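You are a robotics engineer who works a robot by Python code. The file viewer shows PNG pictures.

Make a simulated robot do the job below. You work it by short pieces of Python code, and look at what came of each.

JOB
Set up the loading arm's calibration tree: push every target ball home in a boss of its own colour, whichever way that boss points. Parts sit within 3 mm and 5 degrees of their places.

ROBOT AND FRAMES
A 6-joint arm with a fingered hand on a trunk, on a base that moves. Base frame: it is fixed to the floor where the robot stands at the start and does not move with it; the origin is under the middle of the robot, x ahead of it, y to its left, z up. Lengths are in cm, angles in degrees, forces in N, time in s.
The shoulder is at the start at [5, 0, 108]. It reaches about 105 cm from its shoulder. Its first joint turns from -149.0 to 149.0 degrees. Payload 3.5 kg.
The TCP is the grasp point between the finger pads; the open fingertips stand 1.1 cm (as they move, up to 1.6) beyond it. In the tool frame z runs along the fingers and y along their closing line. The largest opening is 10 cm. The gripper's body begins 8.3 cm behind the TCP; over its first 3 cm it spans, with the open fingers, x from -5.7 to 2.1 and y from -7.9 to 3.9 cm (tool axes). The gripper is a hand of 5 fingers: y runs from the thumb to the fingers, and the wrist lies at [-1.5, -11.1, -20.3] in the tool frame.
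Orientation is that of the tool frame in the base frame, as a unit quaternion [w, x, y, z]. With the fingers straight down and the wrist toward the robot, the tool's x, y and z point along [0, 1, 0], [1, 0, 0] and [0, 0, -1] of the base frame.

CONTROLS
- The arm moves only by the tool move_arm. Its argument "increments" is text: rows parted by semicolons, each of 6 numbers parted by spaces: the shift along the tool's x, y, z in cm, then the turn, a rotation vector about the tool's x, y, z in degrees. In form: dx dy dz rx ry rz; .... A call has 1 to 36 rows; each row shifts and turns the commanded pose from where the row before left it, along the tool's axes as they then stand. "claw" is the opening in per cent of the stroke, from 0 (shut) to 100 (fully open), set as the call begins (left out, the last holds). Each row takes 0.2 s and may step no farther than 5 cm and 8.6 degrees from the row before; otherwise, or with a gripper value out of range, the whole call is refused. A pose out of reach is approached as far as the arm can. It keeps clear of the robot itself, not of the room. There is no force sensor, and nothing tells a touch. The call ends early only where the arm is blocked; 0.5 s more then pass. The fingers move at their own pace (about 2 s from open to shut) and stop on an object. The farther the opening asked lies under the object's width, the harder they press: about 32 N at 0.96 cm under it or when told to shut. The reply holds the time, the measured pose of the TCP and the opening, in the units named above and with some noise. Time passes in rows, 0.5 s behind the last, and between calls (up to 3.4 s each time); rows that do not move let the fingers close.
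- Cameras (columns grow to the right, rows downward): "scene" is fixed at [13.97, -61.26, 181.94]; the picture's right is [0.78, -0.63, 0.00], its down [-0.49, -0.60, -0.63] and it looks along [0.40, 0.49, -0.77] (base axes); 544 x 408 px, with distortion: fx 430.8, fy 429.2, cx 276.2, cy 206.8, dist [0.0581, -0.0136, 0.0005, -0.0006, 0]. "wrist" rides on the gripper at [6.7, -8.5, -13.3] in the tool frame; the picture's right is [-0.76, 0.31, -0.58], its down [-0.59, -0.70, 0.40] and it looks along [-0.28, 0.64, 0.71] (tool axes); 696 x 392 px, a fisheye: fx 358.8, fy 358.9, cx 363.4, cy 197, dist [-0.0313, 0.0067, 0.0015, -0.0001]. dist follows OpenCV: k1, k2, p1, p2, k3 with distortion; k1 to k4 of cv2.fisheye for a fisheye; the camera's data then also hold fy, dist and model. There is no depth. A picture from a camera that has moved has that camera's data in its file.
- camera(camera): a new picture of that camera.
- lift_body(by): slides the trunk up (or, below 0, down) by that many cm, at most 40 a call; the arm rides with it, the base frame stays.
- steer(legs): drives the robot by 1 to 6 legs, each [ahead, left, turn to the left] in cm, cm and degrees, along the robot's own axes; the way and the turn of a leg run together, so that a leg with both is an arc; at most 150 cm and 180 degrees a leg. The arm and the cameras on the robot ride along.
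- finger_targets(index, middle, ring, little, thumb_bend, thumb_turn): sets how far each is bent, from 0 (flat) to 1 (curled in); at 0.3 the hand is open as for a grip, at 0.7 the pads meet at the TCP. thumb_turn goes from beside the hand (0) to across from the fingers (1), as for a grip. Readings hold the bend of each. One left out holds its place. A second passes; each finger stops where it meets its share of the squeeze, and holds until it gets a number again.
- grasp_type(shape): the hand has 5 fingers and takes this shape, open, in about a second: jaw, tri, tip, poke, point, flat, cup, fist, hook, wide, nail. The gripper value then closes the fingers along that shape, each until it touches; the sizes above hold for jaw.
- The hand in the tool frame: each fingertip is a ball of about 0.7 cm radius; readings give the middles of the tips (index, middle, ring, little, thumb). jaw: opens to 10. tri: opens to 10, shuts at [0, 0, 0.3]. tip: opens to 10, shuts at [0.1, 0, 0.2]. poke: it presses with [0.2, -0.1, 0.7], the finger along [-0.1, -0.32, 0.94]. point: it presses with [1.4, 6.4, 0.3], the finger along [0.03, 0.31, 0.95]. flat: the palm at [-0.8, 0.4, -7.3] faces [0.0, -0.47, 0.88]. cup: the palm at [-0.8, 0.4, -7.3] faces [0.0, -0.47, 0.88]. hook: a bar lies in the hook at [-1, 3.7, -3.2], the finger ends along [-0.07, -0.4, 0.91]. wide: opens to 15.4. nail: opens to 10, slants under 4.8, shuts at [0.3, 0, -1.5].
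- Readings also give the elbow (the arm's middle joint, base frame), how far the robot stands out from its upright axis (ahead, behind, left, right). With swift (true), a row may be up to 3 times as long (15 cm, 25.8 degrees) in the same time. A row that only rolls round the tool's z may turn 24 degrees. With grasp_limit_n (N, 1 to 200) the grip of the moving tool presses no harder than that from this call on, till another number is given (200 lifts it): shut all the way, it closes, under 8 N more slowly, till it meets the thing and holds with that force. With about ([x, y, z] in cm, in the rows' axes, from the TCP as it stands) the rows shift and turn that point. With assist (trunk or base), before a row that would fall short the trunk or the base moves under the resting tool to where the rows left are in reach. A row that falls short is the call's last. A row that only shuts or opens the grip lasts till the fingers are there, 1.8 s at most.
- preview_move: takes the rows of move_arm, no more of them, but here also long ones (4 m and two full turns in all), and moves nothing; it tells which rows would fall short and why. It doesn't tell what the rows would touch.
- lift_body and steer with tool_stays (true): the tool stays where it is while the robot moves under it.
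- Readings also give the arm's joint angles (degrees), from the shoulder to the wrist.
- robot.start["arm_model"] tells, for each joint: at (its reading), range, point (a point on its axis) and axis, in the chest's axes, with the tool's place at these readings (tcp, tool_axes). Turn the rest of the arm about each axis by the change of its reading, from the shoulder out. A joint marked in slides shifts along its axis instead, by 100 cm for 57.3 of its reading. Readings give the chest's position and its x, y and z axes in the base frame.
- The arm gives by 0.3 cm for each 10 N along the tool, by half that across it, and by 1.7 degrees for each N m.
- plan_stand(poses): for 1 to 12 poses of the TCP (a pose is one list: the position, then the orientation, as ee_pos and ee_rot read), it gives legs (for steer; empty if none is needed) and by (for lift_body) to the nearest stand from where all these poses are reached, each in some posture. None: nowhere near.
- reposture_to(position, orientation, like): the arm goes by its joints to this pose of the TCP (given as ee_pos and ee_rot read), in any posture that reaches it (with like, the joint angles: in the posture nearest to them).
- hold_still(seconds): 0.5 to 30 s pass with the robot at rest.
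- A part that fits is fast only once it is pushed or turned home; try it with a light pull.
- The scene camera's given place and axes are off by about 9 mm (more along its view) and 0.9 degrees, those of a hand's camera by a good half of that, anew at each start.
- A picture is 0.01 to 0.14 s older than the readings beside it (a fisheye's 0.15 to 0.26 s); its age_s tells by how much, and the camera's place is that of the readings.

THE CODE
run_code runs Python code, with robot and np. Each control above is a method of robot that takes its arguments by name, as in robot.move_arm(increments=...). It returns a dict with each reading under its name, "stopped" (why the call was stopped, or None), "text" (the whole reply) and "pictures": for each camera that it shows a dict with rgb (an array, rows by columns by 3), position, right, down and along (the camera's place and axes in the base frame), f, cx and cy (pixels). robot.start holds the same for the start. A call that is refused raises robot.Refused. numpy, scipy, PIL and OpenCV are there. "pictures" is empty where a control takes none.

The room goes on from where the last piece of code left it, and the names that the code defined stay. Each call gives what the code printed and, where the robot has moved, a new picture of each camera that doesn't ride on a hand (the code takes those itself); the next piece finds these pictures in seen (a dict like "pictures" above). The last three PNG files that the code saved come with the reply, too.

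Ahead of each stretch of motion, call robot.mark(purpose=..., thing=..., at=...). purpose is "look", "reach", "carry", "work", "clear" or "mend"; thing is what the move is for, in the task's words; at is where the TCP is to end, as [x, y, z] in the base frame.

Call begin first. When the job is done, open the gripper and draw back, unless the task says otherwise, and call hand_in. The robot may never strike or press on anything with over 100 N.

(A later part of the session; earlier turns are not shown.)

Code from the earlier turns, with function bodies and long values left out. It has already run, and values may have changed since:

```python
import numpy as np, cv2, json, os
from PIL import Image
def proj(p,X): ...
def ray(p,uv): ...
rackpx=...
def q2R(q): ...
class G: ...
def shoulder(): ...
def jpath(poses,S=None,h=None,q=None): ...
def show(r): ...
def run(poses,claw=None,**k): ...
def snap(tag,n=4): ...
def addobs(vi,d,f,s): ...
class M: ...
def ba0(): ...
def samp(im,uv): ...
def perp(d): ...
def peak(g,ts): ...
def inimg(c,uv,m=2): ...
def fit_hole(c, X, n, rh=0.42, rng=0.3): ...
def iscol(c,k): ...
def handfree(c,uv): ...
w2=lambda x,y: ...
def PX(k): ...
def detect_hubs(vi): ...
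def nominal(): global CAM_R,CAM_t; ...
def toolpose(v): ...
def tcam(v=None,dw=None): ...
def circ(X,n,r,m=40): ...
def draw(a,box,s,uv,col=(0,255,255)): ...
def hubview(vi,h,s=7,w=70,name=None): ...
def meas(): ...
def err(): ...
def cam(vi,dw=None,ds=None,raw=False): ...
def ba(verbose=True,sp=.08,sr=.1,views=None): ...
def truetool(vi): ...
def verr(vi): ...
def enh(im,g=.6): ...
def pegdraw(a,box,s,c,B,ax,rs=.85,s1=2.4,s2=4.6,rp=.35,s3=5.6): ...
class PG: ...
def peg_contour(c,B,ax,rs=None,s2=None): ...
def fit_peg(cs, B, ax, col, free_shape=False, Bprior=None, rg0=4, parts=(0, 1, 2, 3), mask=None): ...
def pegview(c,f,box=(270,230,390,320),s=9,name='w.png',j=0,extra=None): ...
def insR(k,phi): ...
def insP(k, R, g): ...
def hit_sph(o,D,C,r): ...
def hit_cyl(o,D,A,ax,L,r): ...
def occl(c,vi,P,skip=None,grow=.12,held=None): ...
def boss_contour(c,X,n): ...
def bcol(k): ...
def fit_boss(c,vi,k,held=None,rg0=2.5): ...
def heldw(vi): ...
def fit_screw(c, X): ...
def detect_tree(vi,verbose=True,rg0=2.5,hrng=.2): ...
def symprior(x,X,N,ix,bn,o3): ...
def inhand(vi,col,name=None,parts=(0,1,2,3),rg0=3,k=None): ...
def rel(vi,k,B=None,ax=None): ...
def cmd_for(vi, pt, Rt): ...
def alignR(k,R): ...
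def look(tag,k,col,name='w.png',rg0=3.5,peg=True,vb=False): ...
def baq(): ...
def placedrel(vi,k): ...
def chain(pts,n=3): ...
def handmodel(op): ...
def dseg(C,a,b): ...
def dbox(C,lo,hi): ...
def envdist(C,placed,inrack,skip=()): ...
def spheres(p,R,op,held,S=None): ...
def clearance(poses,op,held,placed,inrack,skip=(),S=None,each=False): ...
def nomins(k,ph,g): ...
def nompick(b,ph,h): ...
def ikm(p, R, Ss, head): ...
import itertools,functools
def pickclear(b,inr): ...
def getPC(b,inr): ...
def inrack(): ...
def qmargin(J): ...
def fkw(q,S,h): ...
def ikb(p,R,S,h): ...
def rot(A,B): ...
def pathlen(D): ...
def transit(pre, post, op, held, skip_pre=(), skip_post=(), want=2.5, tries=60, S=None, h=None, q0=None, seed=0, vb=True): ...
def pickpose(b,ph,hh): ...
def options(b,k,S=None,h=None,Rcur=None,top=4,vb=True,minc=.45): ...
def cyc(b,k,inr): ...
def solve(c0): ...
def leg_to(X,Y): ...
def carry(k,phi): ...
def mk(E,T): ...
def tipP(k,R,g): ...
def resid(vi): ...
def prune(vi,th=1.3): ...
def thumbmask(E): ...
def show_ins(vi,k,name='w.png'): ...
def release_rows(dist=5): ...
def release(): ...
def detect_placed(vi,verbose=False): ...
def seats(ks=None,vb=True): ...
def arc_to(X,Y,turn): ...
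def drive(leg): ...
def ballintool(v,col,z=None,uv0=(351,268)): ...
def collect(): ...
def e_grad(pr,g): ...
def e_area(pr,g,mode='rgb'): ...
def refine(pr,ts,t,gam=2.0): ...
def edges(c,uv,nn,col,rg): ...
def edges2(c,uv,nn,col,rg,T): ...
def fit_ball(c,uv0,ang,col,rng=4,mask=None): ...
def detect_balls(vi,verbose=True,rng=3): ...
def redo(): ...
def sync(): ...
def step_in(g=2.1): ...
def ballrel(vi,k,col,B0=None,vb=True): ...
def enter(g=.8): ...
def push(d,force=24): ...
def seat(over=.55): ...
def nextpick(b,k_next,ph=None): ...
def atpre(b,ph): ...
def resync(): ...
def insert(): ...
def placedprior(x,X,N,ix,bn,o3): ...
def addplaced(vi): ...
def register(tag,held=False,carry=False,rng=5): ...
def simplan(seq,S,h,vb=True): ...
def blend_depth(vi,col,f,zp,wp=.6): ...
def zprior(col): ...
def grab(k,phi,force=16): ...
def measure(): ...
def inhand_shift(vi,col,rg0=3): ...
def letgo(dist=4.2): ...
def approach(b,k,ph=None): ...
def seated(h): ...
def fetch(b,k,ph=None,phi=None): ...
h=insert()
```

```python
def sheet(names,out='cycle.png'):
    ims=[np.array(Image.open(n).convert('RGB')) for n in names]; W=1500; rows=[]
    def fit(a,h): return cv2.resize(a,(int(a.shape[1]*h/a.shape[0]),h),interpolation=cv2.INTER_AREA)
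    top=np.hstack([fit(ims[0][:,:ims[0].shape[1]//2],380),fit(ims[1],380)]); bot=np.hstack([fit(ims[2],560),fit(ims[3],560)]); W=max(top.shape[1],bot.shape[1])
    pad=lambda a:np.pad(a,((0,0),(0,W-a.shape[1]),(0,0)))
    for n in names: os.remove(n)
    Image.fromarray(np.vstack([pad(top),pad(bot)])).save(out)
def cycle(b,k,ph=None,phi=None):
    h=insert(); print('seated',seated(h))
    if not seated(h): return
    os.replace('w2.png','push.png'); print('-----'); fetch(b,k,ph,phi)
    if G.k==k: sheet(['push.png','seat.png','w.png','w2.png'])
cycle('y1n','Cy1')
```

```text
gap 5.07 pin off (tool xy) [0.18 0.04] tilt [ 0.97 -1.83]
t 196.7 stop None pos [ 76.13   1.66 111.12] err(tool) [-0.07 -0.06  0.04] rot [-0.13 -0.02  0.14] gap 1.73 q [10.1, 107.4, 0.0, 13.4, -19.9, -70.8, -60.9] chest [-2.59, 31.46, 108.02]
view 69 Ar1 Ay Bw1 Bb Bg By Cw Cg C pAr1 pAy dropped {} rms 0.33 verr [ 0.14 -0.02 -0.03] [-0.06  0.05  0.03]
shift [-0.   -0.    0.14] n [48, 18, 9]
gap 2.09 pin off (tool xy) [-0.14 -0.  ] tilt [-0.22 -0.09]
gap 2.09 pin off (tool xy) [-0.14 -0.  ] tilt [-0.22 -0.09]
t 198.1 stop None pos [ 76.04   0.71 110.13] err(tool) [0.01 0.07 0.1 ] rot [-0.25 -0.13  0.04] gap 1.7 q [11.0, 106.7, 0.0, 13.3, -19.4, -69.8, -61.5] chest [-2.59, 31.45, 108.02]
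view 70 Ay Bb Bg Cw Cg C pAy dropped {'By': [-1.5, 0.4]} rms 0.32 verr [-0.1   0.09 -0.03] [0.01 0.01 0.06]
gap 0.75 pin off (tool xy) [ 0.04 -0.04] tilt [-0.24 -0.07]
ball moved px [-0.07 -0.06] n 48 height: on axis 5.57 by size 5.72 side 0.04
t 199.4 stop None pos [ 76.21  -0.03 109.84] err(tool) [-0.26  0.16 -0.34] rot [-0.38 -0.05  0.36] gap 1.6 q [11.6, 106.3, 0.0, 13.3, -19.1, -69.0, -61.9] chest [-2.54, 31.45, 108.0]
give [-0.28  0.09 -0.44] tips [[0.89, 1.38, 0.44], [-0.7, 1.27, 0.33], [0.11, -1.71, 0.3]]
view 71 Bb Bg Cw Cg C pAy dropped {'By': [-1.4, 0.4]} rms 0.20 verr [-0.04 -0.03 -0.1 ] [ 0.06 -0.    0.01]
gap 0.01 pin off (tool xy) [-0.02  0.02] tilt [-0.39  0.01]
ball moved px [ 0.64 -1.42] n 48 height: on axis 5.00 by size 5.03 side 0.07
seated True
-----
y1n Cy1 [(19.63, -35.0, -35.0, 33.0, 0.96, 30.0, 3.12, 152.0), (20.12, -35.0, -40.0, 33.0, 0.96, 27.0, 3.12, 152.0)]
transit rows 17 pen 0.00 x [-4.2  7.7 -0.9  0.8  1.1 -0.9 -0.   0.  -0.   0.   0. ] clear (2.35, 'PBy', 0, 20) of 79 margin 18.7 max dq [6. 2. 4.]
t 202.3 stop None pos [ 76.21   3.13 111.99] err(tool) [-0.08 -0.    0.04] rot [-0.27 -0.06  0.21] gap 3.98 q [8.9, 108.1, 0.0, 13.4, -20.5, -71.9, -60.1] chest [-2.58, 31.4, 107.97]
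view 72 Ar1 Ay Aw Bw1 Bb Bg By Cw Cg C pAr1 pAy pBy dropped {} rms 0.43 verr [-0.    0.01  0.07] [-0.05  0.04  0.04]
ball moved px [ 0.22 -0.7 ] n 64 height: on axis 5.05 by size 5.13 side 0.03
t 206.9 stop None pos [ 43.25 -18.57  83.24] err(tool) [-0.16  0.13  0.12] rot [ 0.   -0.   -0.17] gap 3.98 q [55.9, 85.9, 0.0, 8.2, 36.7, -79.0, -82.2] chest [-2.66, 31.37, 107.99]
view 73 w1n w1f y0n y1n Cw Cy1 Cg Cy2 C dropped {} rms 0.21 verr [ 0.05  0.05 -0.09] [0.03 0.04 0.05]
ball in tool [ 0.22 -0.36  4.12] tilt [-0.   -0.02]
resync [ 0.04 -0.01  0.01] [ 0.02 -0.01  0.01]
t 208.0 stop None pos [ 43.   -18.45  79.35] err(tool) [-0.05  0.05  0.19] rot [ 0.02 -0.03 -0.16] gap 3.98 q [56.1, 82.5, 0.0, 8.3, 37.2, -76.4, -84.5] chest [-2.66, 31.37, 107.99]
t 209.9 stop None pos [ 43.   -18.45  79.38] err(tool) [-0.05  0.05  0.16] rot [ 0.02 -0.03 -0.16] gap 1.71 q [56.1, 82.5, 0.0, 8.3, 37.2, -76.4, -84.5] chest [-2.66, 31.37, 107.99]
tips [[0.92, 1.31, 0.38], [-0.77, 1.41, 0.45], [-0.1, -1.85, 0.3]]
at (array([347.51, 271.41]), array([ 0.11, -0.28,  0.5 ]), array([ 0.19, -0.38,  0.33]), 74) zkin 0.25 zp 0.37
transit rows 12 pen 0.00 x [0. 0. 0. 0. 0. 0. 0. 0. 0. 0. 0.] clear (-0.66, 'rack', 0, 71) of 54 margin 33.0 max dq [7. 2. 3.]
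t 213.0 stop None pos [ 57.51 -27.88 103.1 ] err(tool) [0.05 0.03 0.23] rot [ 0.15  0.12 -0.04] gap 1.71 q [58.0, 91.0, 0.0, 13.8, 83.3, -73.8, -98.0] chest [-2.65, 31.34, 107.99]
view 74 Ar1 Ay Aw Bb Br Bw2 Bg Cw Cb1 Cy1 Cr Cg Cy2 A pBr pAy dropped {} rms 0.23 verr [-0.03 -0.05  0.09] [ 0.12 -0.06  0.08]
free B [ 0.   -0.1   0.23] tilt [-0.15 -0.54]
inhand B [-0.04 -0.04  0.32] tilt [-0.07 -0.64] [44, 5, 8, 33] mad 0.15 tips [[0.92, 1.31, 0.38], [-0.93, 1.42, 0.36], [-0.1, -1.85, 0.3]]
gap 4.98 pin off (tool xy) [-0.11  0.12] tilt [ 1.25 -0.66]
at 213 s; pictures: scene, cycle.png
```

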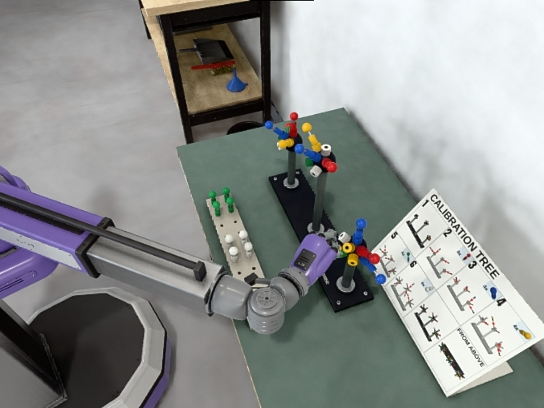

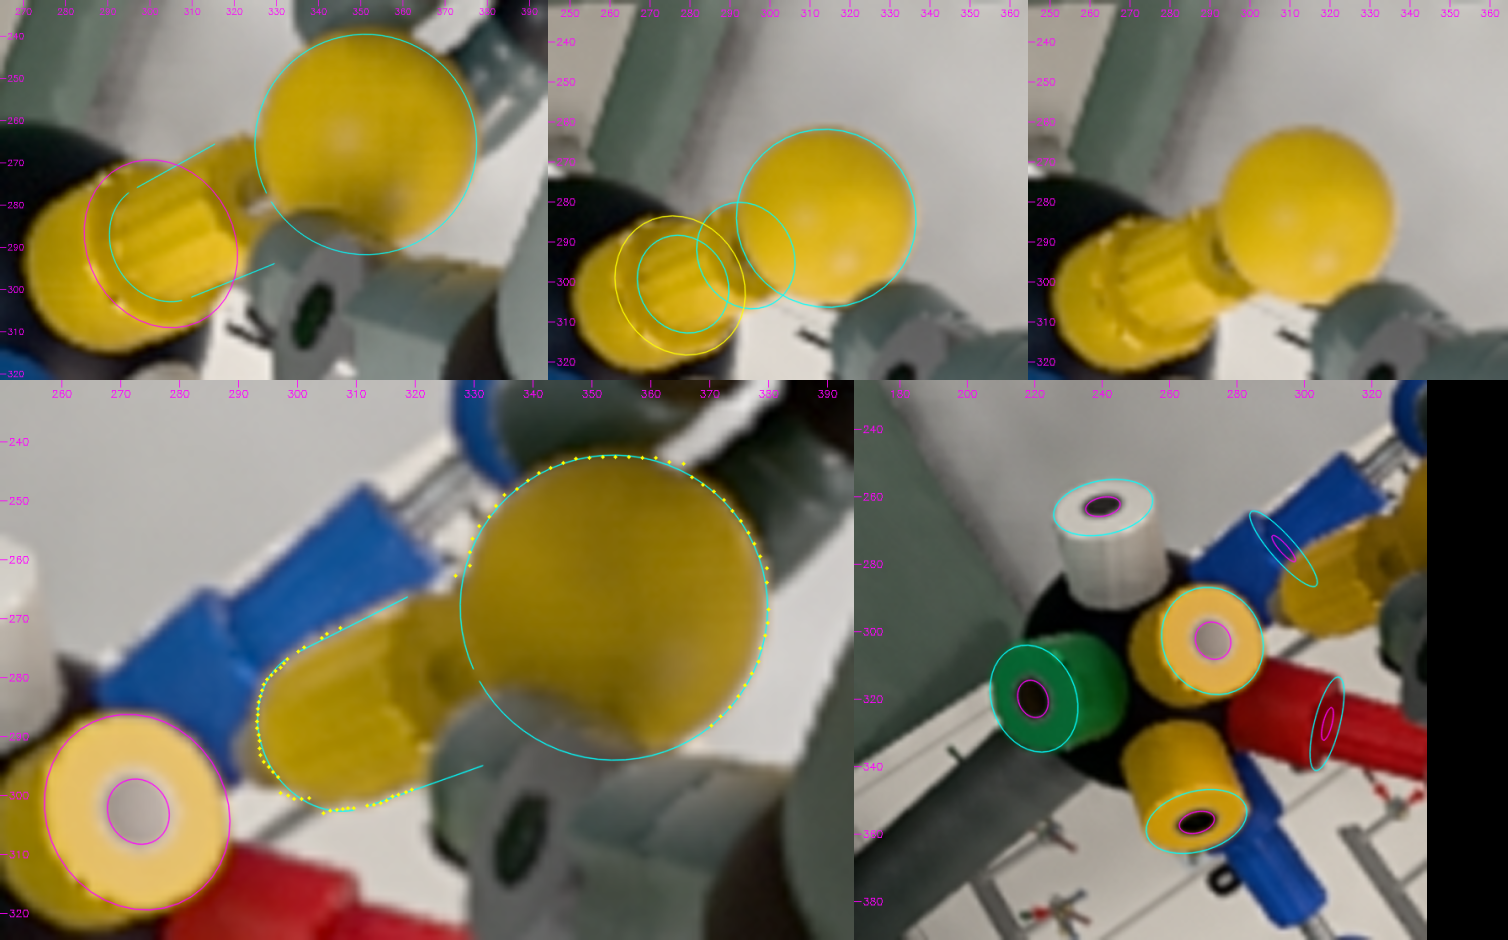

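```python
def fit_held(vi,col,B,ax):
    v=G.views[vi]; tc=tcam(v); mk=lambda E,T:~thumbmask(E)
    f=fit_peg(tc,B,ax,col,rg0=6,mask=mk); f=fit_peg(tc,f['B'],f['ax'],col,rg0=2.5,mask=mk); t=v['tips']
    d=f['B']-tc['position']; yf=((t[0,1]+t[1,1])/2+t[4,1])/2+.08; zy=f['B'][2]+(yf-f['B'][1])*d[2]/d[1]
    print('free B',f['B'],'tilt',np.degrees(f['ax'][:2]),'zp %.2f zy %.2f'%(G.zp,zy))
    return blend_depth(vi,col,f,(G.zp+zy)/2,wp=.66)
def measure(new=True):
    k=G.k
    if new: G.vi=register(k+'_5',held=True)
    vi=G.vi; sync(); v=G.views[vi]; tc=tcam(v); col=k[1]
    f0=fit_ball(tc,proj(tc,G.B)[0],M.RB/17.2,col,rng=8,mask=thumbmask)
    B=G.B if f0 is None else tc['position']+ray(tc,f0['uv'])[0]*np.linalg.norm(G.B-tc['position'])
    f=fit_held(vi,col,B,G.ax); print('inhand B',f['B'],'tilt',np.degrees(f['ax'][:2]),f['n'],'mad %.2f'%f['mad'],'tips',v['tips'][[0,1,4]].tolist())
    G.B,G.ax=f['B'],f['ax']; v['held']=(G.B,G.ax); rel(vi,k)
    pegview(tc,f,box=(250,230,395,325),s=7,name='w.png',extra=[(proj(cam(vi),circ(PX(k),M.N[k],r_)),(255,0,255)) for r_ in(.4,1.2)])
    hubview(vi,k[0],s=4,w=85,name='w2.png')
measure(False); cycle('y0n','Cy2')
```

```text
free B [ 0.   -0.1   0.23] tilt [-0.15 -0.54] zp 0.37 zy 0.12
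inhand B [-0.   -0.09  0.24] tilt [-0.16 -0.58] [44, 4, 8, 33] mad 0.15 tips [[0.92, 1.31, 0.38], [-0.93, 1.42, 0.36], [-0.1, -1.85, 0.3]]
gap 5.06 pin off (tool xy) [-0.09  0.08] tilt [ 1.17 -0.6 ]
gap 5.06 pin off (tool xy) [-0.09  0.08] tilt [ 1.17 -0.6 ]
t 214.2 stop None pos [ 59.58 -27.84 101.06] err(tool) [-0.1   0.04  0.18] rot [0.19 0.29 0.01] gap 1.71 q [56.5, 89.1, 0.0, 14.1, 84.5, -71.5, -100.6] chest [-2.64, 31.34, 107.99]
view 75 Ay Aw Bb Bw2 Bg Cw Cy1 Cg Cy2 A pBr dropped {'Br': [1.4, -0.0]} rms 0.31 verr [0.04 0.07 0.06] [ 0.08 -0.06  0.05]
shift [-0.    0.01 -0.  ] n [43, 6, 6]
gap 1.95 pin off (tool xy) [ 0.04 -0.03] tilt [ 0.19 -0.09]
gap 1.95 pin off (tool xy) [ 0.04 -0.03] tilt [ 0.19 -0.09]
t 215.3 stop None pos [ 60.55 -27.73 100.18] err(tool) [0.03 0.03 0.34] rot [0.19 0.29 0.01] gap 1.69 q [55.9, 88.6, 0.0, 14.4, 84.7, -70.8, -101.1] chest [-2.64, 31.34, 107.99]
view 76 Ay Aw Bw2 Bg Cw Cy1 Cg Cy2 A pBr dropped {'Br': [1.4, -0.1]} rms 0.23 verr [-0.01  0.02 -0.03] [0.05 0.   0.03]
gap 0.97 pin off (tool xy) [-0.01 -0.02] tilt [ 0.16 -0.05]
ball moved px [0.14 0.28] n 53 height: on axis 5.87 by size 5.89 side -0.04
t 216.8 stop None pos [ 61.18 -27.65  99.57] err(tool) [ 0.11  0.03 -0.2 ] rot [0.16 0.25 0.08] gap 1.43 q [55.4, 88.0, 0.0, 14.6, 84.8, -70.3, -101.7] chest [-2.87, 31.26, 107.97]
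give [ 0.08 -0.   -0.54] tips [[0.83, 1.32, 0.3], [-1.47, 1.23, 0.21], [0.01, -1.67, 0.24]]
view 77 Ay Br Bw2 Bg Cw Cy1 Cg Cy2 A pBr dropped {} rms 0.35 verr [0.02 0.01 0.  ] [ 0.02 -0.    0.05]
gap -0.05 pin off (tool xy) [0.05 0.01] tilt [ 0.22 -0.  ]
ball moved px [ 3.68 -0.96] n 44 height: on axis 5.12 by size 4.89 side 0.00
seated True
-----
y0n Cy2 [(132.86, 0.0, 35.0, 20.0, 3.71, 10.0, 3.61, 250.0), (133.06, 5.0, 35.0, 18.0, 3.71, 10.0, 3.61, 250.0)]
transit rows 12 pen 0.00 x [0. 0. 0. 0. 0. 0. 0. 0. 0. 0. 0.] clear (2.36, 'PCy1', 0, 20) of 54 margin 21.0 max dq [8. 3. 8.]
t 219.6 stop None pos [ 58.44 -27.88 102.17] err(tool) [-0.1   0.07  0.22] rot [0.25 0.19 0.04] gap 3.83 q [57.3, 90.0, 0.0, 13.8, 84.2, -72.4, -99.7] chest [-2.69, 31.35, 107.92]
view 78 Aw Bb Br Bw2 Bg Cw Cb1 Cy1 Cg Cy2 A pBr pCy1 dropped {'Cr': [1.2, 0.4]} rms 0.37 verr [ 0.06  0.1  -0.03] [0.   0.   0.07]
ball moved px [ 0.26 -0.18] n 61 height: on axis 5.03 by size 4.99 side 0.00
t 222.4 stop None pos [ 44.52 -14.12  83.37] err(tool) [ 0.12 -0.03 -0.01] rot [-0.07  0.09 -0.27] gap 3.84 q [49.6, 85.4, 0.0, 3.1, 25.1, -56.5, -44.3] chest [-2.7, 31.4, 107.92]
view 79 w0n w0f w1n w1f y0n Cw Cy1 Cg Cy2 pCb2 pCy1 dropped {} rms 0.13 verr [ 0.09 -0.11 -0.03] [ 0.04  0.02 -0.06]
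ball in tool [ 0.04 -0.32  4.25] tilt [0.18 0.04]
resync [0.   0.01 0.04] [ 0.03 -0.   -0.01]
t 223.6 stop None pos [ 44.57 -14.23  79.44] err(tool) [ 0.11  0.14 -0.04] rot [-0.07  0.1  -0.23] gap 3.84 q [49.7, 81.1, 0.0, 3.3, 26.5, -52.8, -46.8] chest [-2.7, 31.4, 107.92]
t 225.1 stop None pos [ 44.55 -14.24  79.44] err(tool) [ 0.1   0.12 -0.04] rot [-0.07  0.1  -0.23] gap 2.15 q [49.8, 81.1, 0.0, 3.3, 26.5, -52.8, -46.8] chest [-2.7, 31.4, 107.92]
tips [[0.92, 1.47, 0.36], [-0.94, 1.56, 0.27], [-0.05, -2.05, 0.26]]
at (array([351.04, 267.81]), array([ 0.1 , -0.13,  0.29]), array([ 0.09, -0.1 ,  0.33]), 73) zkin 0.25 zp 0.24
transit rows 18 pen 0.00 x [0. 0. 0. 0. 0. 0. 0. 0. 0. 0. 0.] clear (-0.8, 'rack', 0, 71) of 91 margin 9.5 max dq [6. 3. 3.]
t 229.3 stop None pos [ 56.5  -36.47  92.7 ] err(tool) [-0.15  0.03  0.2 ] rot [0.04 0.19 0.26] gap 1.7 q [61.6, 77.3, 0.0, 17.6, 97.5, -65.7, -14.4] chest [-2.69, 31.33, 107.92]
view 80 Bb Br Bw2 Cy1 Cg Cy2 pBr pCr pCb1 pBb pCy1 dropped {'Cr': [0.1, -1.3]} rms 0.22 verr [-0.02 -0.13 -0.04] [-0.03  0.03 -0.04]
free B [ 0.12 -0.1   0.1 ] tilt [-1.86 -0.52] zp 0.24 zy 0.11
inhand B [ 0.1  -0.07  0.15] tilt [-1.83 -0.56] [45, 17, 4, 35] mad 0.14 tips [[0.92, 1.47, 0.36], [-0.89, 1.46, 0.31], [-0.02, -1.82, 0.3]]
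gap 5.28 pin off (tool xy) [-0.27  0.15] tilt [-0.4  -0.58]
at 229 s; pictures: scene, cycle.png
```

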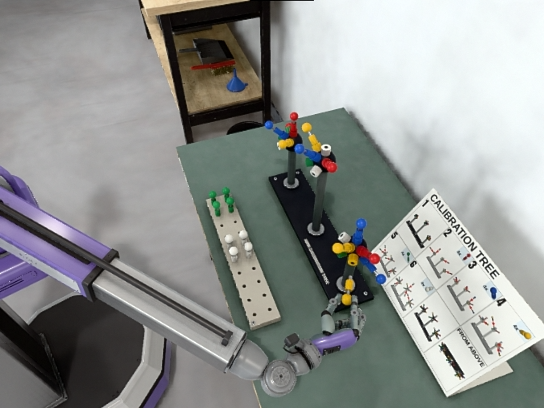

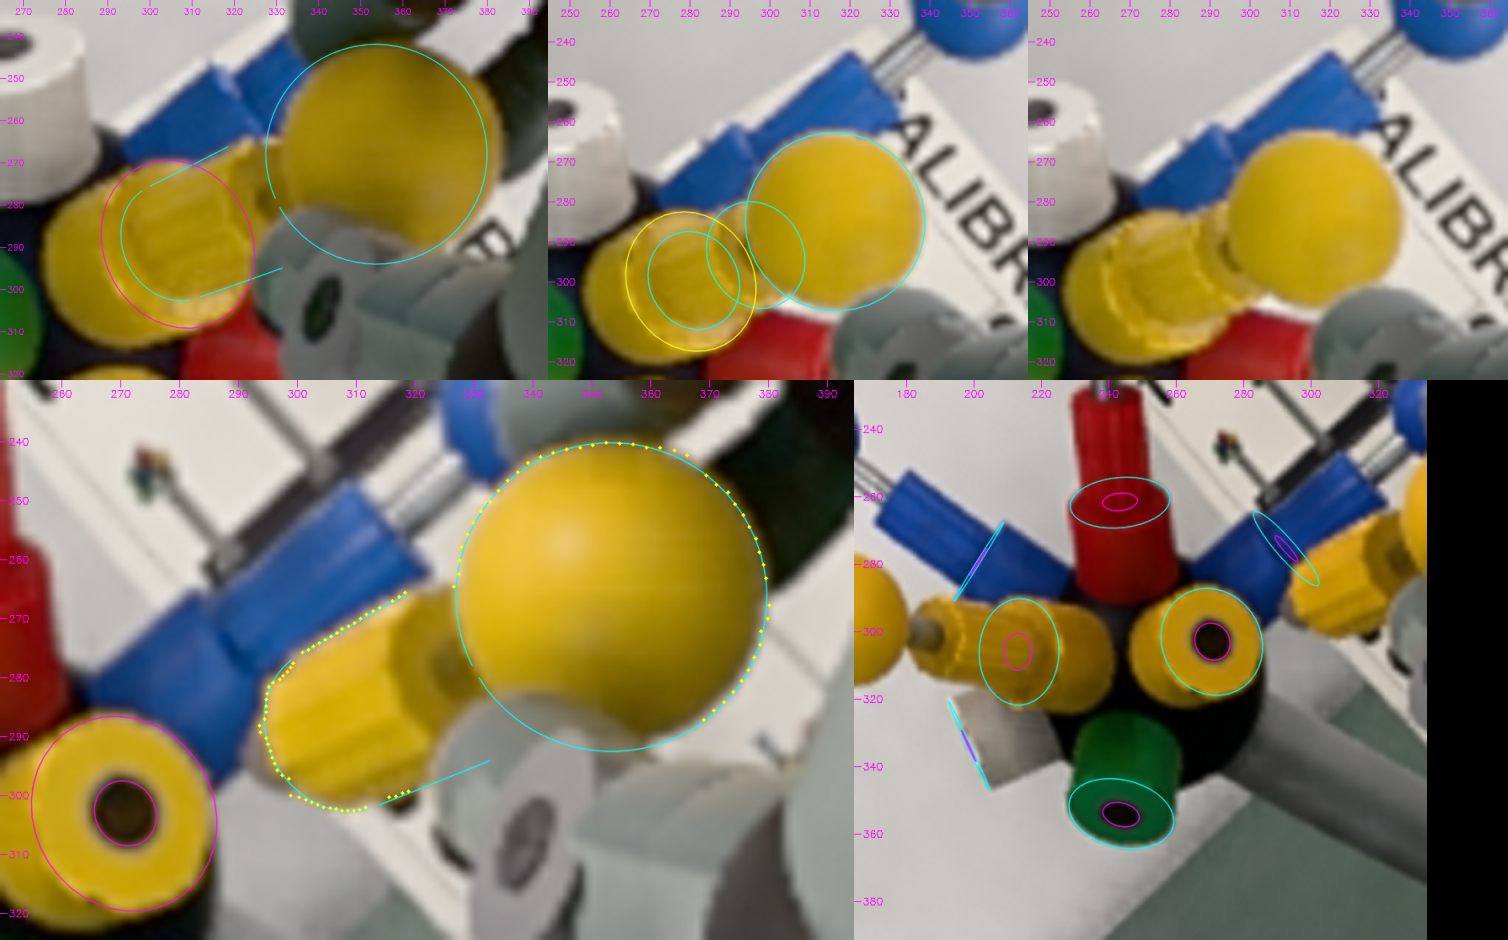

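```python
h=insert(); print('seated',seated(h))
S,hd=shoulder()
def bestgroup(col,S,hd,pre_gone=(),pre_placed=()):
    g0,p0=dict(M.gone),dict(M.placed); M.placed.setdefault(G.k,999)
    for b in pre_gone: M.gone[b]=999
    for k in pre_placed: M.placed[k]=999
    try:
        bs=[b for b in rackpx if b[0]==col and b not in M.gone]; ks=[k for k in M.N if k[1]==col and k not in M.placed]; pl=list(M.placed); INS={}; PK={}
        for k in ks:
            INS[k]=[]
            for ph in range(-180,180,5):
                Q=[nomins(k,ph,g) for g in(-.8,2,6.5)]; J=np.array([ikb(*x,S,hd) for x in Q]); m=qmargin(J).min()
                if m>3:
                    c=clearance(Q,True,False,pl+[j for j in ks if j!=k],inrack(),skip=(k,),S=S)[0]
                    if c>1.8: INS[k].append((ph,m,c,Q[0][1],J[0]))
        PM={b:[(ph,qmargin([ikb(*pickpose(b,ph,x),S,hd) for x in(0,4,8)]).min()) for ph in range(-150,151,5)] for b in bs}
        def pk(b,gone):
            if (b,gone) not in PK:
                inr=[j for j in inrack() if j not in gone]; L=[]
                for ph,m in PM[b]:
                    if m>3:
                        Q=pickpose(b,ph,0); c=clearance([Q],True,False,[],inr,skip=(b,))[0]
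                        if c>=.45: L.append((ph,m,c,Q[1],ikb(*Q,S,hd)))
                PK[(b,gone)]=L
            return PK[(b,gone)]
        @functools.lru_cache(None)
        def pair(b,gone,k):
            best=(600,None)
            for p in pk(b,gone):
                for i in INS[k]:
                    t=.4*abs(p[0])+2*max(np.degrees(np.arccos(np.clip((np.sum(p[3]*i[3])-1)/2,-1,1))),np.abs(p[4]-i[4])[4:].max()*.65); c=t-1.5*min(p[1],12)-2*min(i[1],18)-60*min(p[2],.9)-8*min(i[2],3)
                    if c<best[0]: best=(c,'%s>%s %d/%d m%d/%d c%.1f/%.1f'%(b,k,p[0],i[0],p[1],i[1],p[2],i[2]))
            return best
        res=[]
        for bo in itertools.permutations(bs):
            for ko in itertools.permutations(ks):
                L=[pair(b,frozenset(bo[:i]),k) for i,(b,k) in enumerate(zip(bo,ko))]; res.append((sum(x[0] for x in L),[x[1] for x in L]))
        res.sort(key=lambda x:x[0]); return res[0]
    finally: M.gone,M.placed=g0,p0
GS=[b for b in rackpx if b[0]=='g']; GK=[k for k in M.N if k[1]=='g']
for dz in(0,7,12):
    print(dz,bestgroup('g',S+[0,0,dz],hd)); print(dz,bestgroup('w',S+[0,0,dz],hd,GS,GK))
```

```text
gap 5.28 pin off (tool xy) [-0.27  0.15] tilt [-0.4  -0.58]
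t 230.7 stop None pos [ 58.9  -34.57  92.95] err(tool) [-0.12  0.1   0.08] rot [ 0.2  -0.11  0.33] gap 1.68 q [59.2, 77.4, 0.0, 17.0, 98.3, -62.9, -14.8] chest [-2.69, 31.34, 107.92]
view 81 Bb Br Bw2 Cy1 Cg Cy2 pBr pCr pCb1 pCy1 dropped {'Cr': [-0.0, -1.3]} rms 0.31 verr [0.08 0.   0.07] [-0.07 -0.01 -0.04]
shift [0.   0.   0.12] n [46, 18, 7]
gap 1.97 pin off (tool xy) [-0.01 -0.02] tilt [-0.35 -0.05]
gap 1.97 pin off (tool xy) [-0.01 -0.02] tilt [-0.35 -0.05]
t 231.8 stop None pos [ 59.79 -33.8   92.97] err(tool) [-0.11 -0.03  0.08] rot [ 0.02 -0.19  0.35] gap 1.68 q [58.4, 77.3, 0.0, 16.9, 98.5, -62.0, -15.0] chest [-2.68, 31.34, 107.92]
view 82 Bb Br Bw2 Cy1 Cg pBr pCr pCb1 pCy1 dropped {'Cr': [0.1, -1.4], 'Cy2': [-1.5, 1.1]} rms 0.20 verr [0.01 0.07 0.12] [-0.06 -0.03  0.04]
gap 0.82 pin off (tool xy) [ 0.03 -0.06] tilt [-0.39 -0.02]
ball moved px [-0.1  -0.04] n 58 height: on axis 5.59 by size 5.74 side 0.02
t 233.0 stop None pos [ 60.58 -33.45  92.87] err(tool) [-0.2   0.15 -0.34] rot [-0.13 -0.19  0.35] gap 1.73 q [57.7, 77.3, 0.0, 16.8, 98.8, -61.3, -15.1] chest [-2.77, 31.27, 107.92]
give [-0.09  0.18 -0.43] tips [[0.87, 1.32, 0.39], [-0.82, 1.39, 0.35], [-0.13, -1.68, 0.23]]
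view 83 Bb Br Bw2 Cy1 Cg pBr pCr pCb1 pCy1 dropped {'Cr': [0.2, -1.5]} rms 0.19 verr [0.02 0.02 0.06] [-0.04 -0.02 -0.02]
gap -0.03 pin off (tool xy) [-0.05  0.02] tilt [-0.33  0.1 ]
ball moved px [ 1.47 -0.82] n 55 height: on axis 5.01 by size 5.02 side -0.00
seated True
0 (np.float64(369.10838467899214), ['g0n>Bg -125/-170 m4/19 c0.8/4.6', 'g1n>Cg 100/165 m10/19 c2.1/4.0', 'g0f>Ag1 -10/-5 m3/3 c1.7/4.0', 'g1f>Ag2 -35/-35 m13/34 c3.7/3.6'])
0 (np.float64(176.11060316251846), ['w1f>Cw 45/40 m10/19 c0.8/2.4', 'w1n>Bw1 -20/-15 m4/3 c1.3/3.1', 'w0n>Bw2 -60/-45 m26/19 c0.9/3.7', 'w0f>Aw 20/85 m3/16 c3.7/4.1'])
7 (np.float64(344.176519566123), ['g0n>Bg -130/-160 m8/17 c0.8/4.1', 'g0f>Ag1 0/-5 m4/6 c1.6/4.0', 'g1n>Ag2 -60/-60 m14/35 c0.9/3.6', 'g1f>Cg -15/-95 m5/18 c3.7/4.1'])
7 (np.float64(138.1274106840847), ['w1f>Cw 45/40 m12/21 c0.8/2.4', 'w1n>Bw1 -15/-15 m3/13 c1.4/3.1', 'w0n>Bw2 -60/-40 m28/16 c0.9/3.4', 'w0f>Aw 0/-65 m8/20 c3.7/3.0'])
12 (np.float64(319.9756423627655), ['g0n>Bg -130/-155 m12/19 c0.8/3.9', 'g0f>Cg -15/-90 m10/18 c1.6/4.1', 'g1n>Ag2 -60/-60 m18/33 c0.9/3.6', 'g1f>Ag1 0/-5 m6/6 c3.7/4.0'])
12 (np.float64(128.6839765226777), ['w1f>Cw 50/40 m18/23 c0.8/2.4', 'w1n>Bw1 -20/-20 m10/17 c1.3/3.3', 'w0n>Bw2 -60/-35 m31/15 c0.9/3.1', 'w0f>Aw 10/60 m9/14 c3.7/3.6'])
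at 233 s; pictures: scene, w.png, w2.png
```

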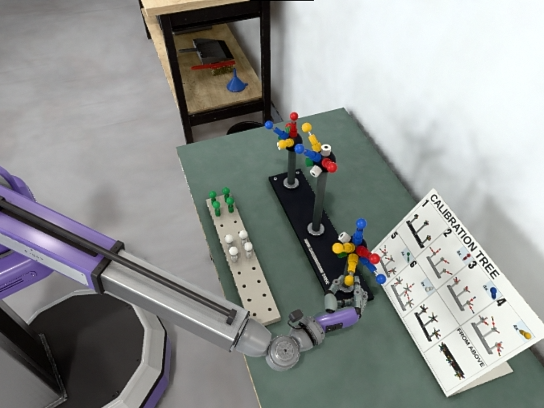

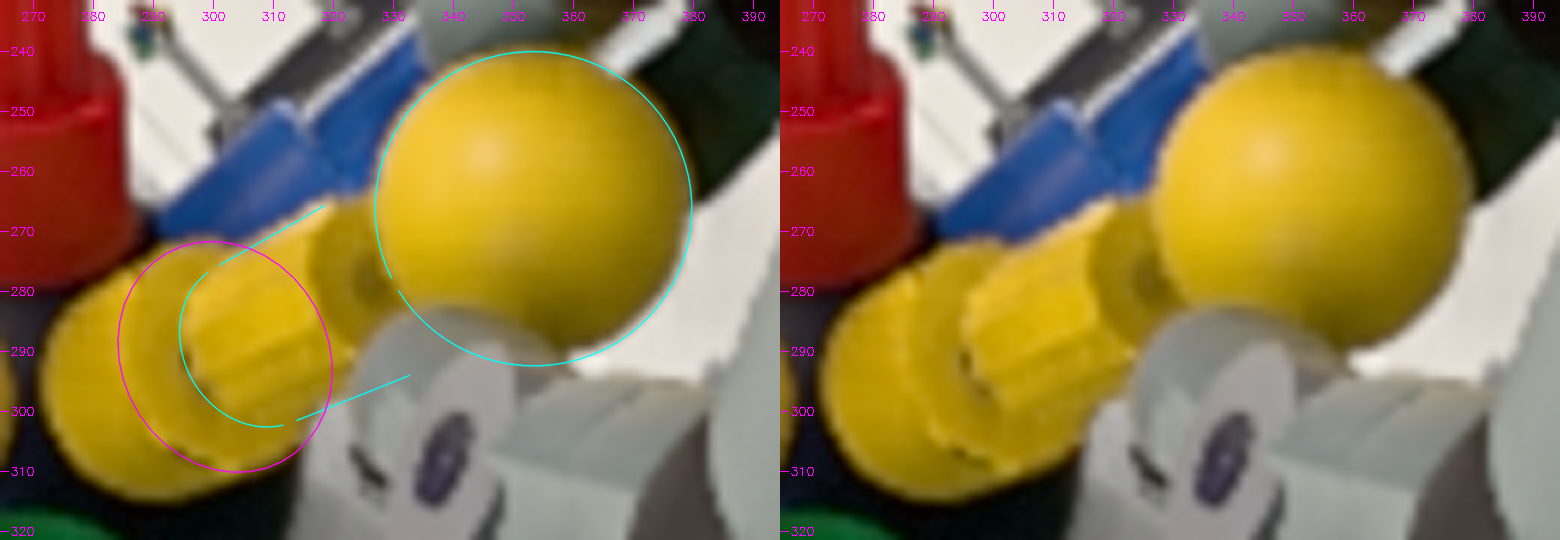

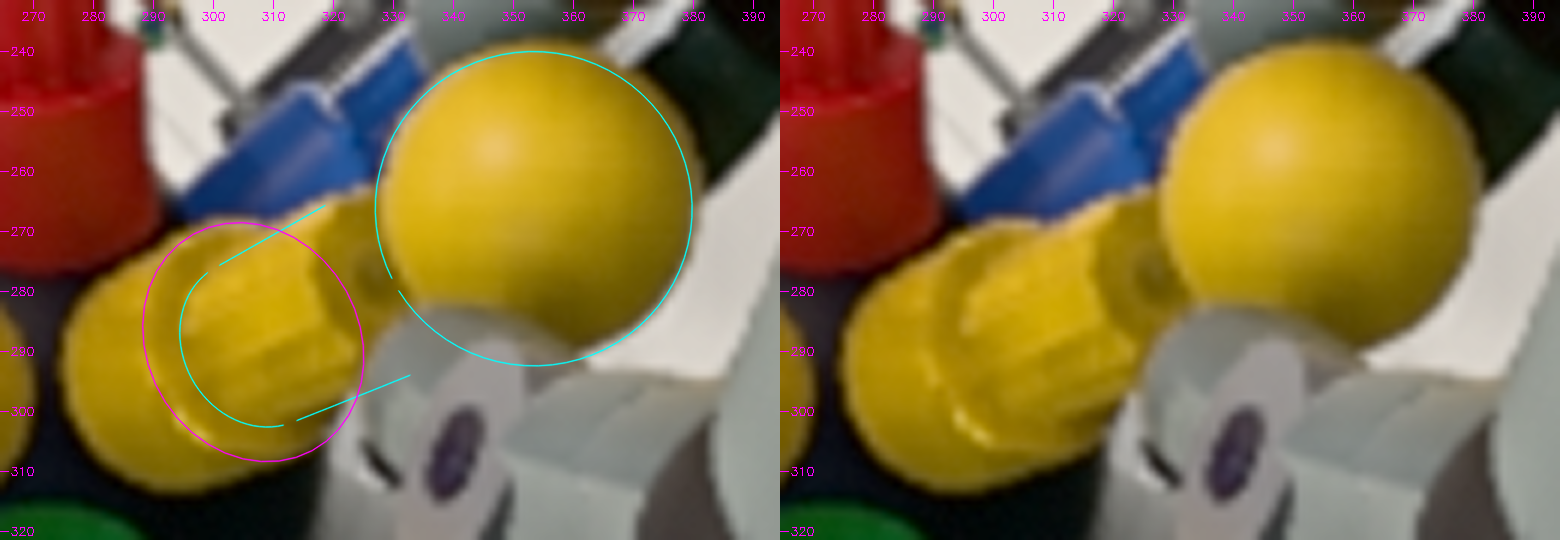

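```python
print(letgo(5.5))
print(clearance([(G.p+[0,0,z],G.R) for z in range(0,13)],True,False,list(M.placed),inrack(),each=True))
S,hd=shoulder(); S2=S+[0,0,11.5]
for sq in([('g0f','Ag1'),('g1f','Ag2'),('g1n','Cg'),('g0n','Bg')],[('g0f','Cg'),('g1f','Ag1'),('g1n','Ag2'),('g0n','Bg')],[('g0f','Ag1'),('g0n','Bg'),('g1f','Cg'),('g1n','Ag2')],[('g1f','Ag1'),('g0f','Cg'),('g0n','Bg'),('g1n','Ag2')],[('g0n','Bg'),('g0f','Cg'),('g1n','Ag2'),('g1f','Ag1')],[('g0f','Ag2'),('g0n','Bg'),('g1n','Cg'),('g1f','Ag1')]):
    simplan(sq,S2,hd)
```

```text
t 236.0 stop None pos [ 56.34 -36.21  93.1 ] err(tool) [ 0.01 -0.07  0.1 ] rot [ 0.2  -0.11  0.33] gap 3.83 q [61.5, 77.5, 0.0, 17.3, 97.5, -65.1, -14.3] chest [-2.61, 31.23, 107.98]
view 84 Bb Br Bw2 Cy1 Cr Cg Cy2 B pBr pCr pCb1 pBb pCy1 pCy2 dropped {} rms 0.36 verr [ 0.04  0.08 -0.05] [ 0.05  0.04 -0.09]
ball moved px [ 0.58 -0.14] n 66 height: on axis 5.07 by size 5.08 side -0.01
5.068044611199042
[3.31 3.28 3.42 3.73 4.2  4.78 5.44 6.18 6.39 6.59 6.9  7.3  7.8 ]
558 g0f>Ag1 40/10 m19/4 c0.5/4.3 t129; g1f>Ag2 45/35 m17/18 c0.8/3.4 t243; g1n>Cg 135/175 m5/18 c1.0/3.7 t328; g0n>Bg -140/-155 m8/18 c3.7/3.9 t314
608 g0f>Cg 40/110 m19/6 c0.5/4.1 t240; g1f>Ag1 45/10 m17/4 c0.8/4.3 t235; g1n>Ag2 50/35 m3/18 c1.1/3.4 t247; g0n>Bg 55/45 m12/8 c3.7/2.8 t302
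617 g0f>Ag1 40/10 m19/4 c0.5/4.3 t129; g0n>Bg -45/-70 m6/4 c0.9/4.3 t291; g1f>Cg -40/-135 m21/33 c0.9/3.7 t362; g1n>Ag2 -125/-125 m12/21 c3.7/3.9 t275
565 g1f>Ag1 45/10 m17/4 c0.8/4.3 t139; g0f>Cg -40/-130 m20/32 c0.8/3.9 t321; g0n>Bg -130/-155 m12/18 c1.1/3.9 t309; g1n>Ag2 -125/-125 m12/21 c3.7/3.9 t288
700 g0n>Bg -55/-70 m12/4 c0.5/4.3 t315; g0f>Cg -15/-90 m9/19 c1.6/4.1 t345; g1n>Ag2 -90/-90 m30/38 c1.5/3.7 t275; g1f>Ag1 -35/-25 m18/5 c3.7/3.7 t209
699 g0f>Ag2 40/35 m19/18 c0.5/4.1 t190; g0n>Bg -45/-70 m6/4 c0.9/4.3 t331; g1n>Cg -60/-165 m17/32 c0.9/3.4 t368; g1f>Ag1 -50/-30 m27/4 c3.7/3.7 t249
at 236 s; pictures: scene, w2.png
```

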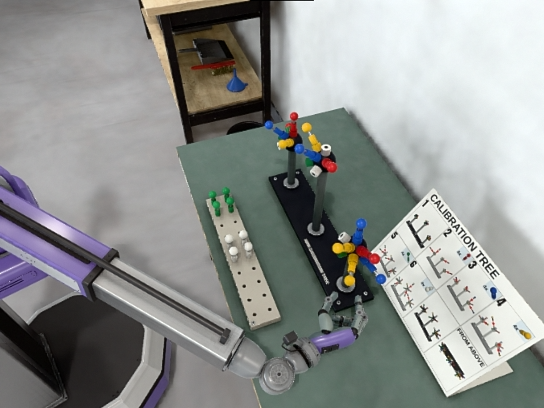

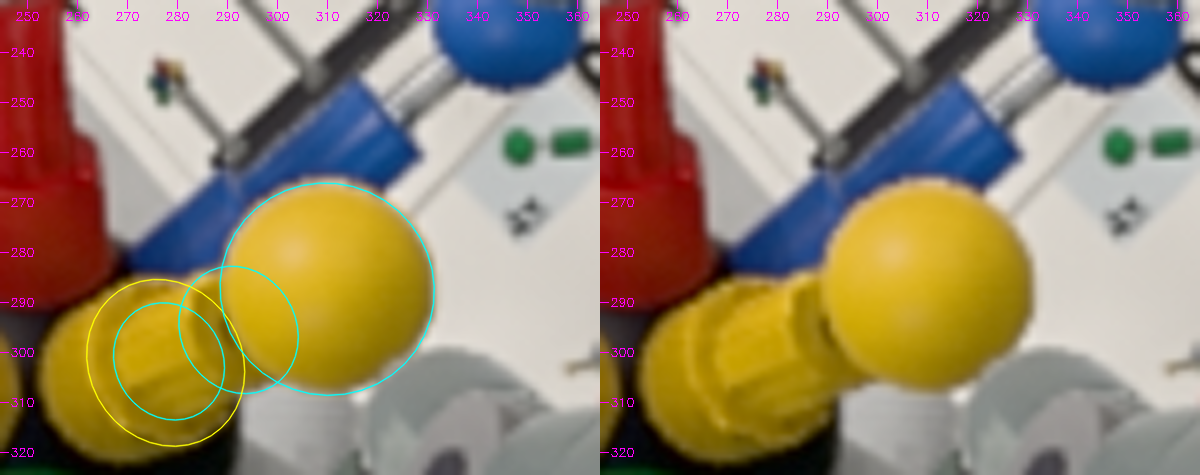

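```python
robot.mark(purpose='reach',thing='green target ball',at=pickpose('g0f',40,0)[0].round(1).tolist())
p0,R0_=np.array(G.r['ee_pos']),q2R(G.r['ee_rot']); c0_=np.array(G.r['chest position'])
r=robot.lift_body(by=11); G.r=r; G.p=G.p+[0,0,r['ee_pos'][2]-p0[2]]; show(r); G.t_drive=r['clock']+.1; print(r['trunk travel left (down, up)'])
vi=register('lifted')
approach('g0f','Ag1')
S,hd=shoulder()
for ph in(-20,-10,-5,0,5,10): print(ph,np.array([ikb(*nomins('Ag1',ph,g),S,hd) for g in(-.8,5,8)])[:,[3,5]].round(1).tolist())
```

```text
t 237.8 stop None pos [ 56.37 -36.34 103.82] err(tool) [0.01 0.05 0.05] rot [ 0.2  -0.11  0.33] gap 3.83 q [61.5, 77.4, 0.0, 17.3, 97.6, -65.1, -14.4] chest [-2.57, 31.15, 118.97]
[-68.5, 2.5]
view 85 Cy1 pBr pCr pCb1 dropped {} rms 0.15 verr [ 0.05  0.07 -0.09] [-0.04  0.07  0.02]
g0f Ag1 [(117.73, -40.0, -25.0, 19.0, 0.85, 5.0, 3.7, 221.0), (118.2, -40.0, -30.0, 19.0, 0.85, 4.0, 3.71, 219.0)]
transit rows 19 pen 0.00 x [-2.9  1.4  3.   0.   0.   0.   0.   0.   0.   0.   0. ] clear (2.08, 'PCy1', 15, 10) of 90 margin 14.5 max dq [7. 3. 5.]
t 242.5 stop None pos [61.1  19.31 83.66] err(tool) [ 0.08  0.21 -0.32] rot [0.1  0.35 0.06] gap 3.83 q [14.9, 73.9, 0.0, 3.4, 31.7, -49.0, -56.5] chest [-2.58, 31.37, 118.98]
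view 86 g0n g0f Ab Ay Aw Ag2 pAr2 pAb dropped {} rms 0.23 verr [-0.03  0.   -0.12] [ 0.03  0.08 -0.1 ]
ball in tool [-0.09 -0.35  4.59] tilt [ 0.37 -0.11]
-20 [[16.8, -68.3], [17.8, -72.4], [18.4, -74.4]]
-10 [[16.7, -68.5], [17.7, -72.5], [18.3, -74.6]]
-5 [[16.7, -69.1], [17.7, -73.1], [18.3, -75.1]]
0 [[16.8, -70.0], [17.8, -73.9], [18.4, -75.9]]
5 [[16.9, -71.2], [17.9, -75.1], [18.5, -77.1]]
10 [[17.1, -72.7], [18.1, -76.5], [18.7, -78.5]]
at 242 s; pictures: scene, w.png
```

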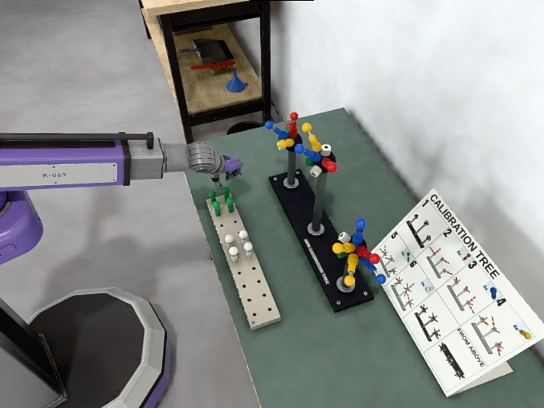

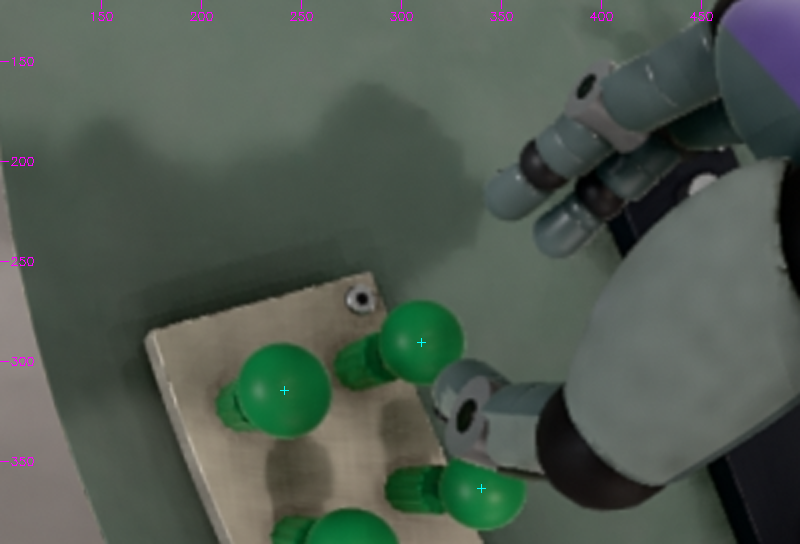

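```python
grab('Ag1',-20)
```

```text
t 243.8 stop None pos [60.82 18.98 79.46] err(tool) [ 0.07 -0.01 -0.41] rot [0.1  0.35 0.06] gap 3.83 q [15.3, 69.6, 0.0, 4.1, 34.1, -45.5, -60.2] chest [-2.58, 31.37, 118.98]
t 245.3 stop None pos [60.99 19.1  79.5 ] err(tool) [ 0.12  0.19 -0.45] rot [0.1  0.35 0.06] gap 1.98 q [15.3, 69.7, 0.0, 4.1, 34.0, -45.6, -60.1] chest [-2.58, 31.37, 118.98]
tips [[0.86, 1.48, 0.36], [-0.9, 1.42, 0.33], [-0.07, -2.08, 0.34]]
at (array([346.75, 267.52]), array([ 0.25, -0.16,  0.45]), array([ 0.3 , -0.23,  0.33]), 73) zkin 0.22 zp 0.35
transit rows 14 pen 0.00 x [-2.1  0.9  1.7  0.   0.   0.   0.   0.   0.   1.   0. ] clear (-0.9, 'rack', 0, 71) of 63 margin 6.5 max dq [10.  5.  8.]
t 249.4 stop None pos [ 86.51  23.08 102.54] err(tool) [-0.13 -0.02 -0.24] rot [0.05 0.06 0.01] gap 1.69 q [-9.5, 90.5, 0.0, 17.9, -45.1, -72.5, -5.1] chest [-2.45, 31.37, 118.92]
view 87 g1f Ar1 Ab Aw Ag1 Ag2 Ar2 s1 s2 pAr1 pAr2 dropped {} rms 0.30 verr [0.08 0.09 0.03] [-0.   -0.02  0.02]
free B [ 0.28 -0.1   0.29] tilt [-0.01 -0.23] zp 0.35 zy 0.11
inhand B [ 0.3  -0.12  0.25] tilt [-0.05 -0.21] [42, 18, 14, 36] mad 0.23 tips [[0.86, 1.48, 0.36], [-0.87, 1.17, 0.4], [0.0, -1.9, 0.19]]
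gap 5.45 pin off (tool xy) [0.15 0.07] tilt [ 1.19 -0.26]
at 249 s; pictures: scene, w.png, w2.png
```

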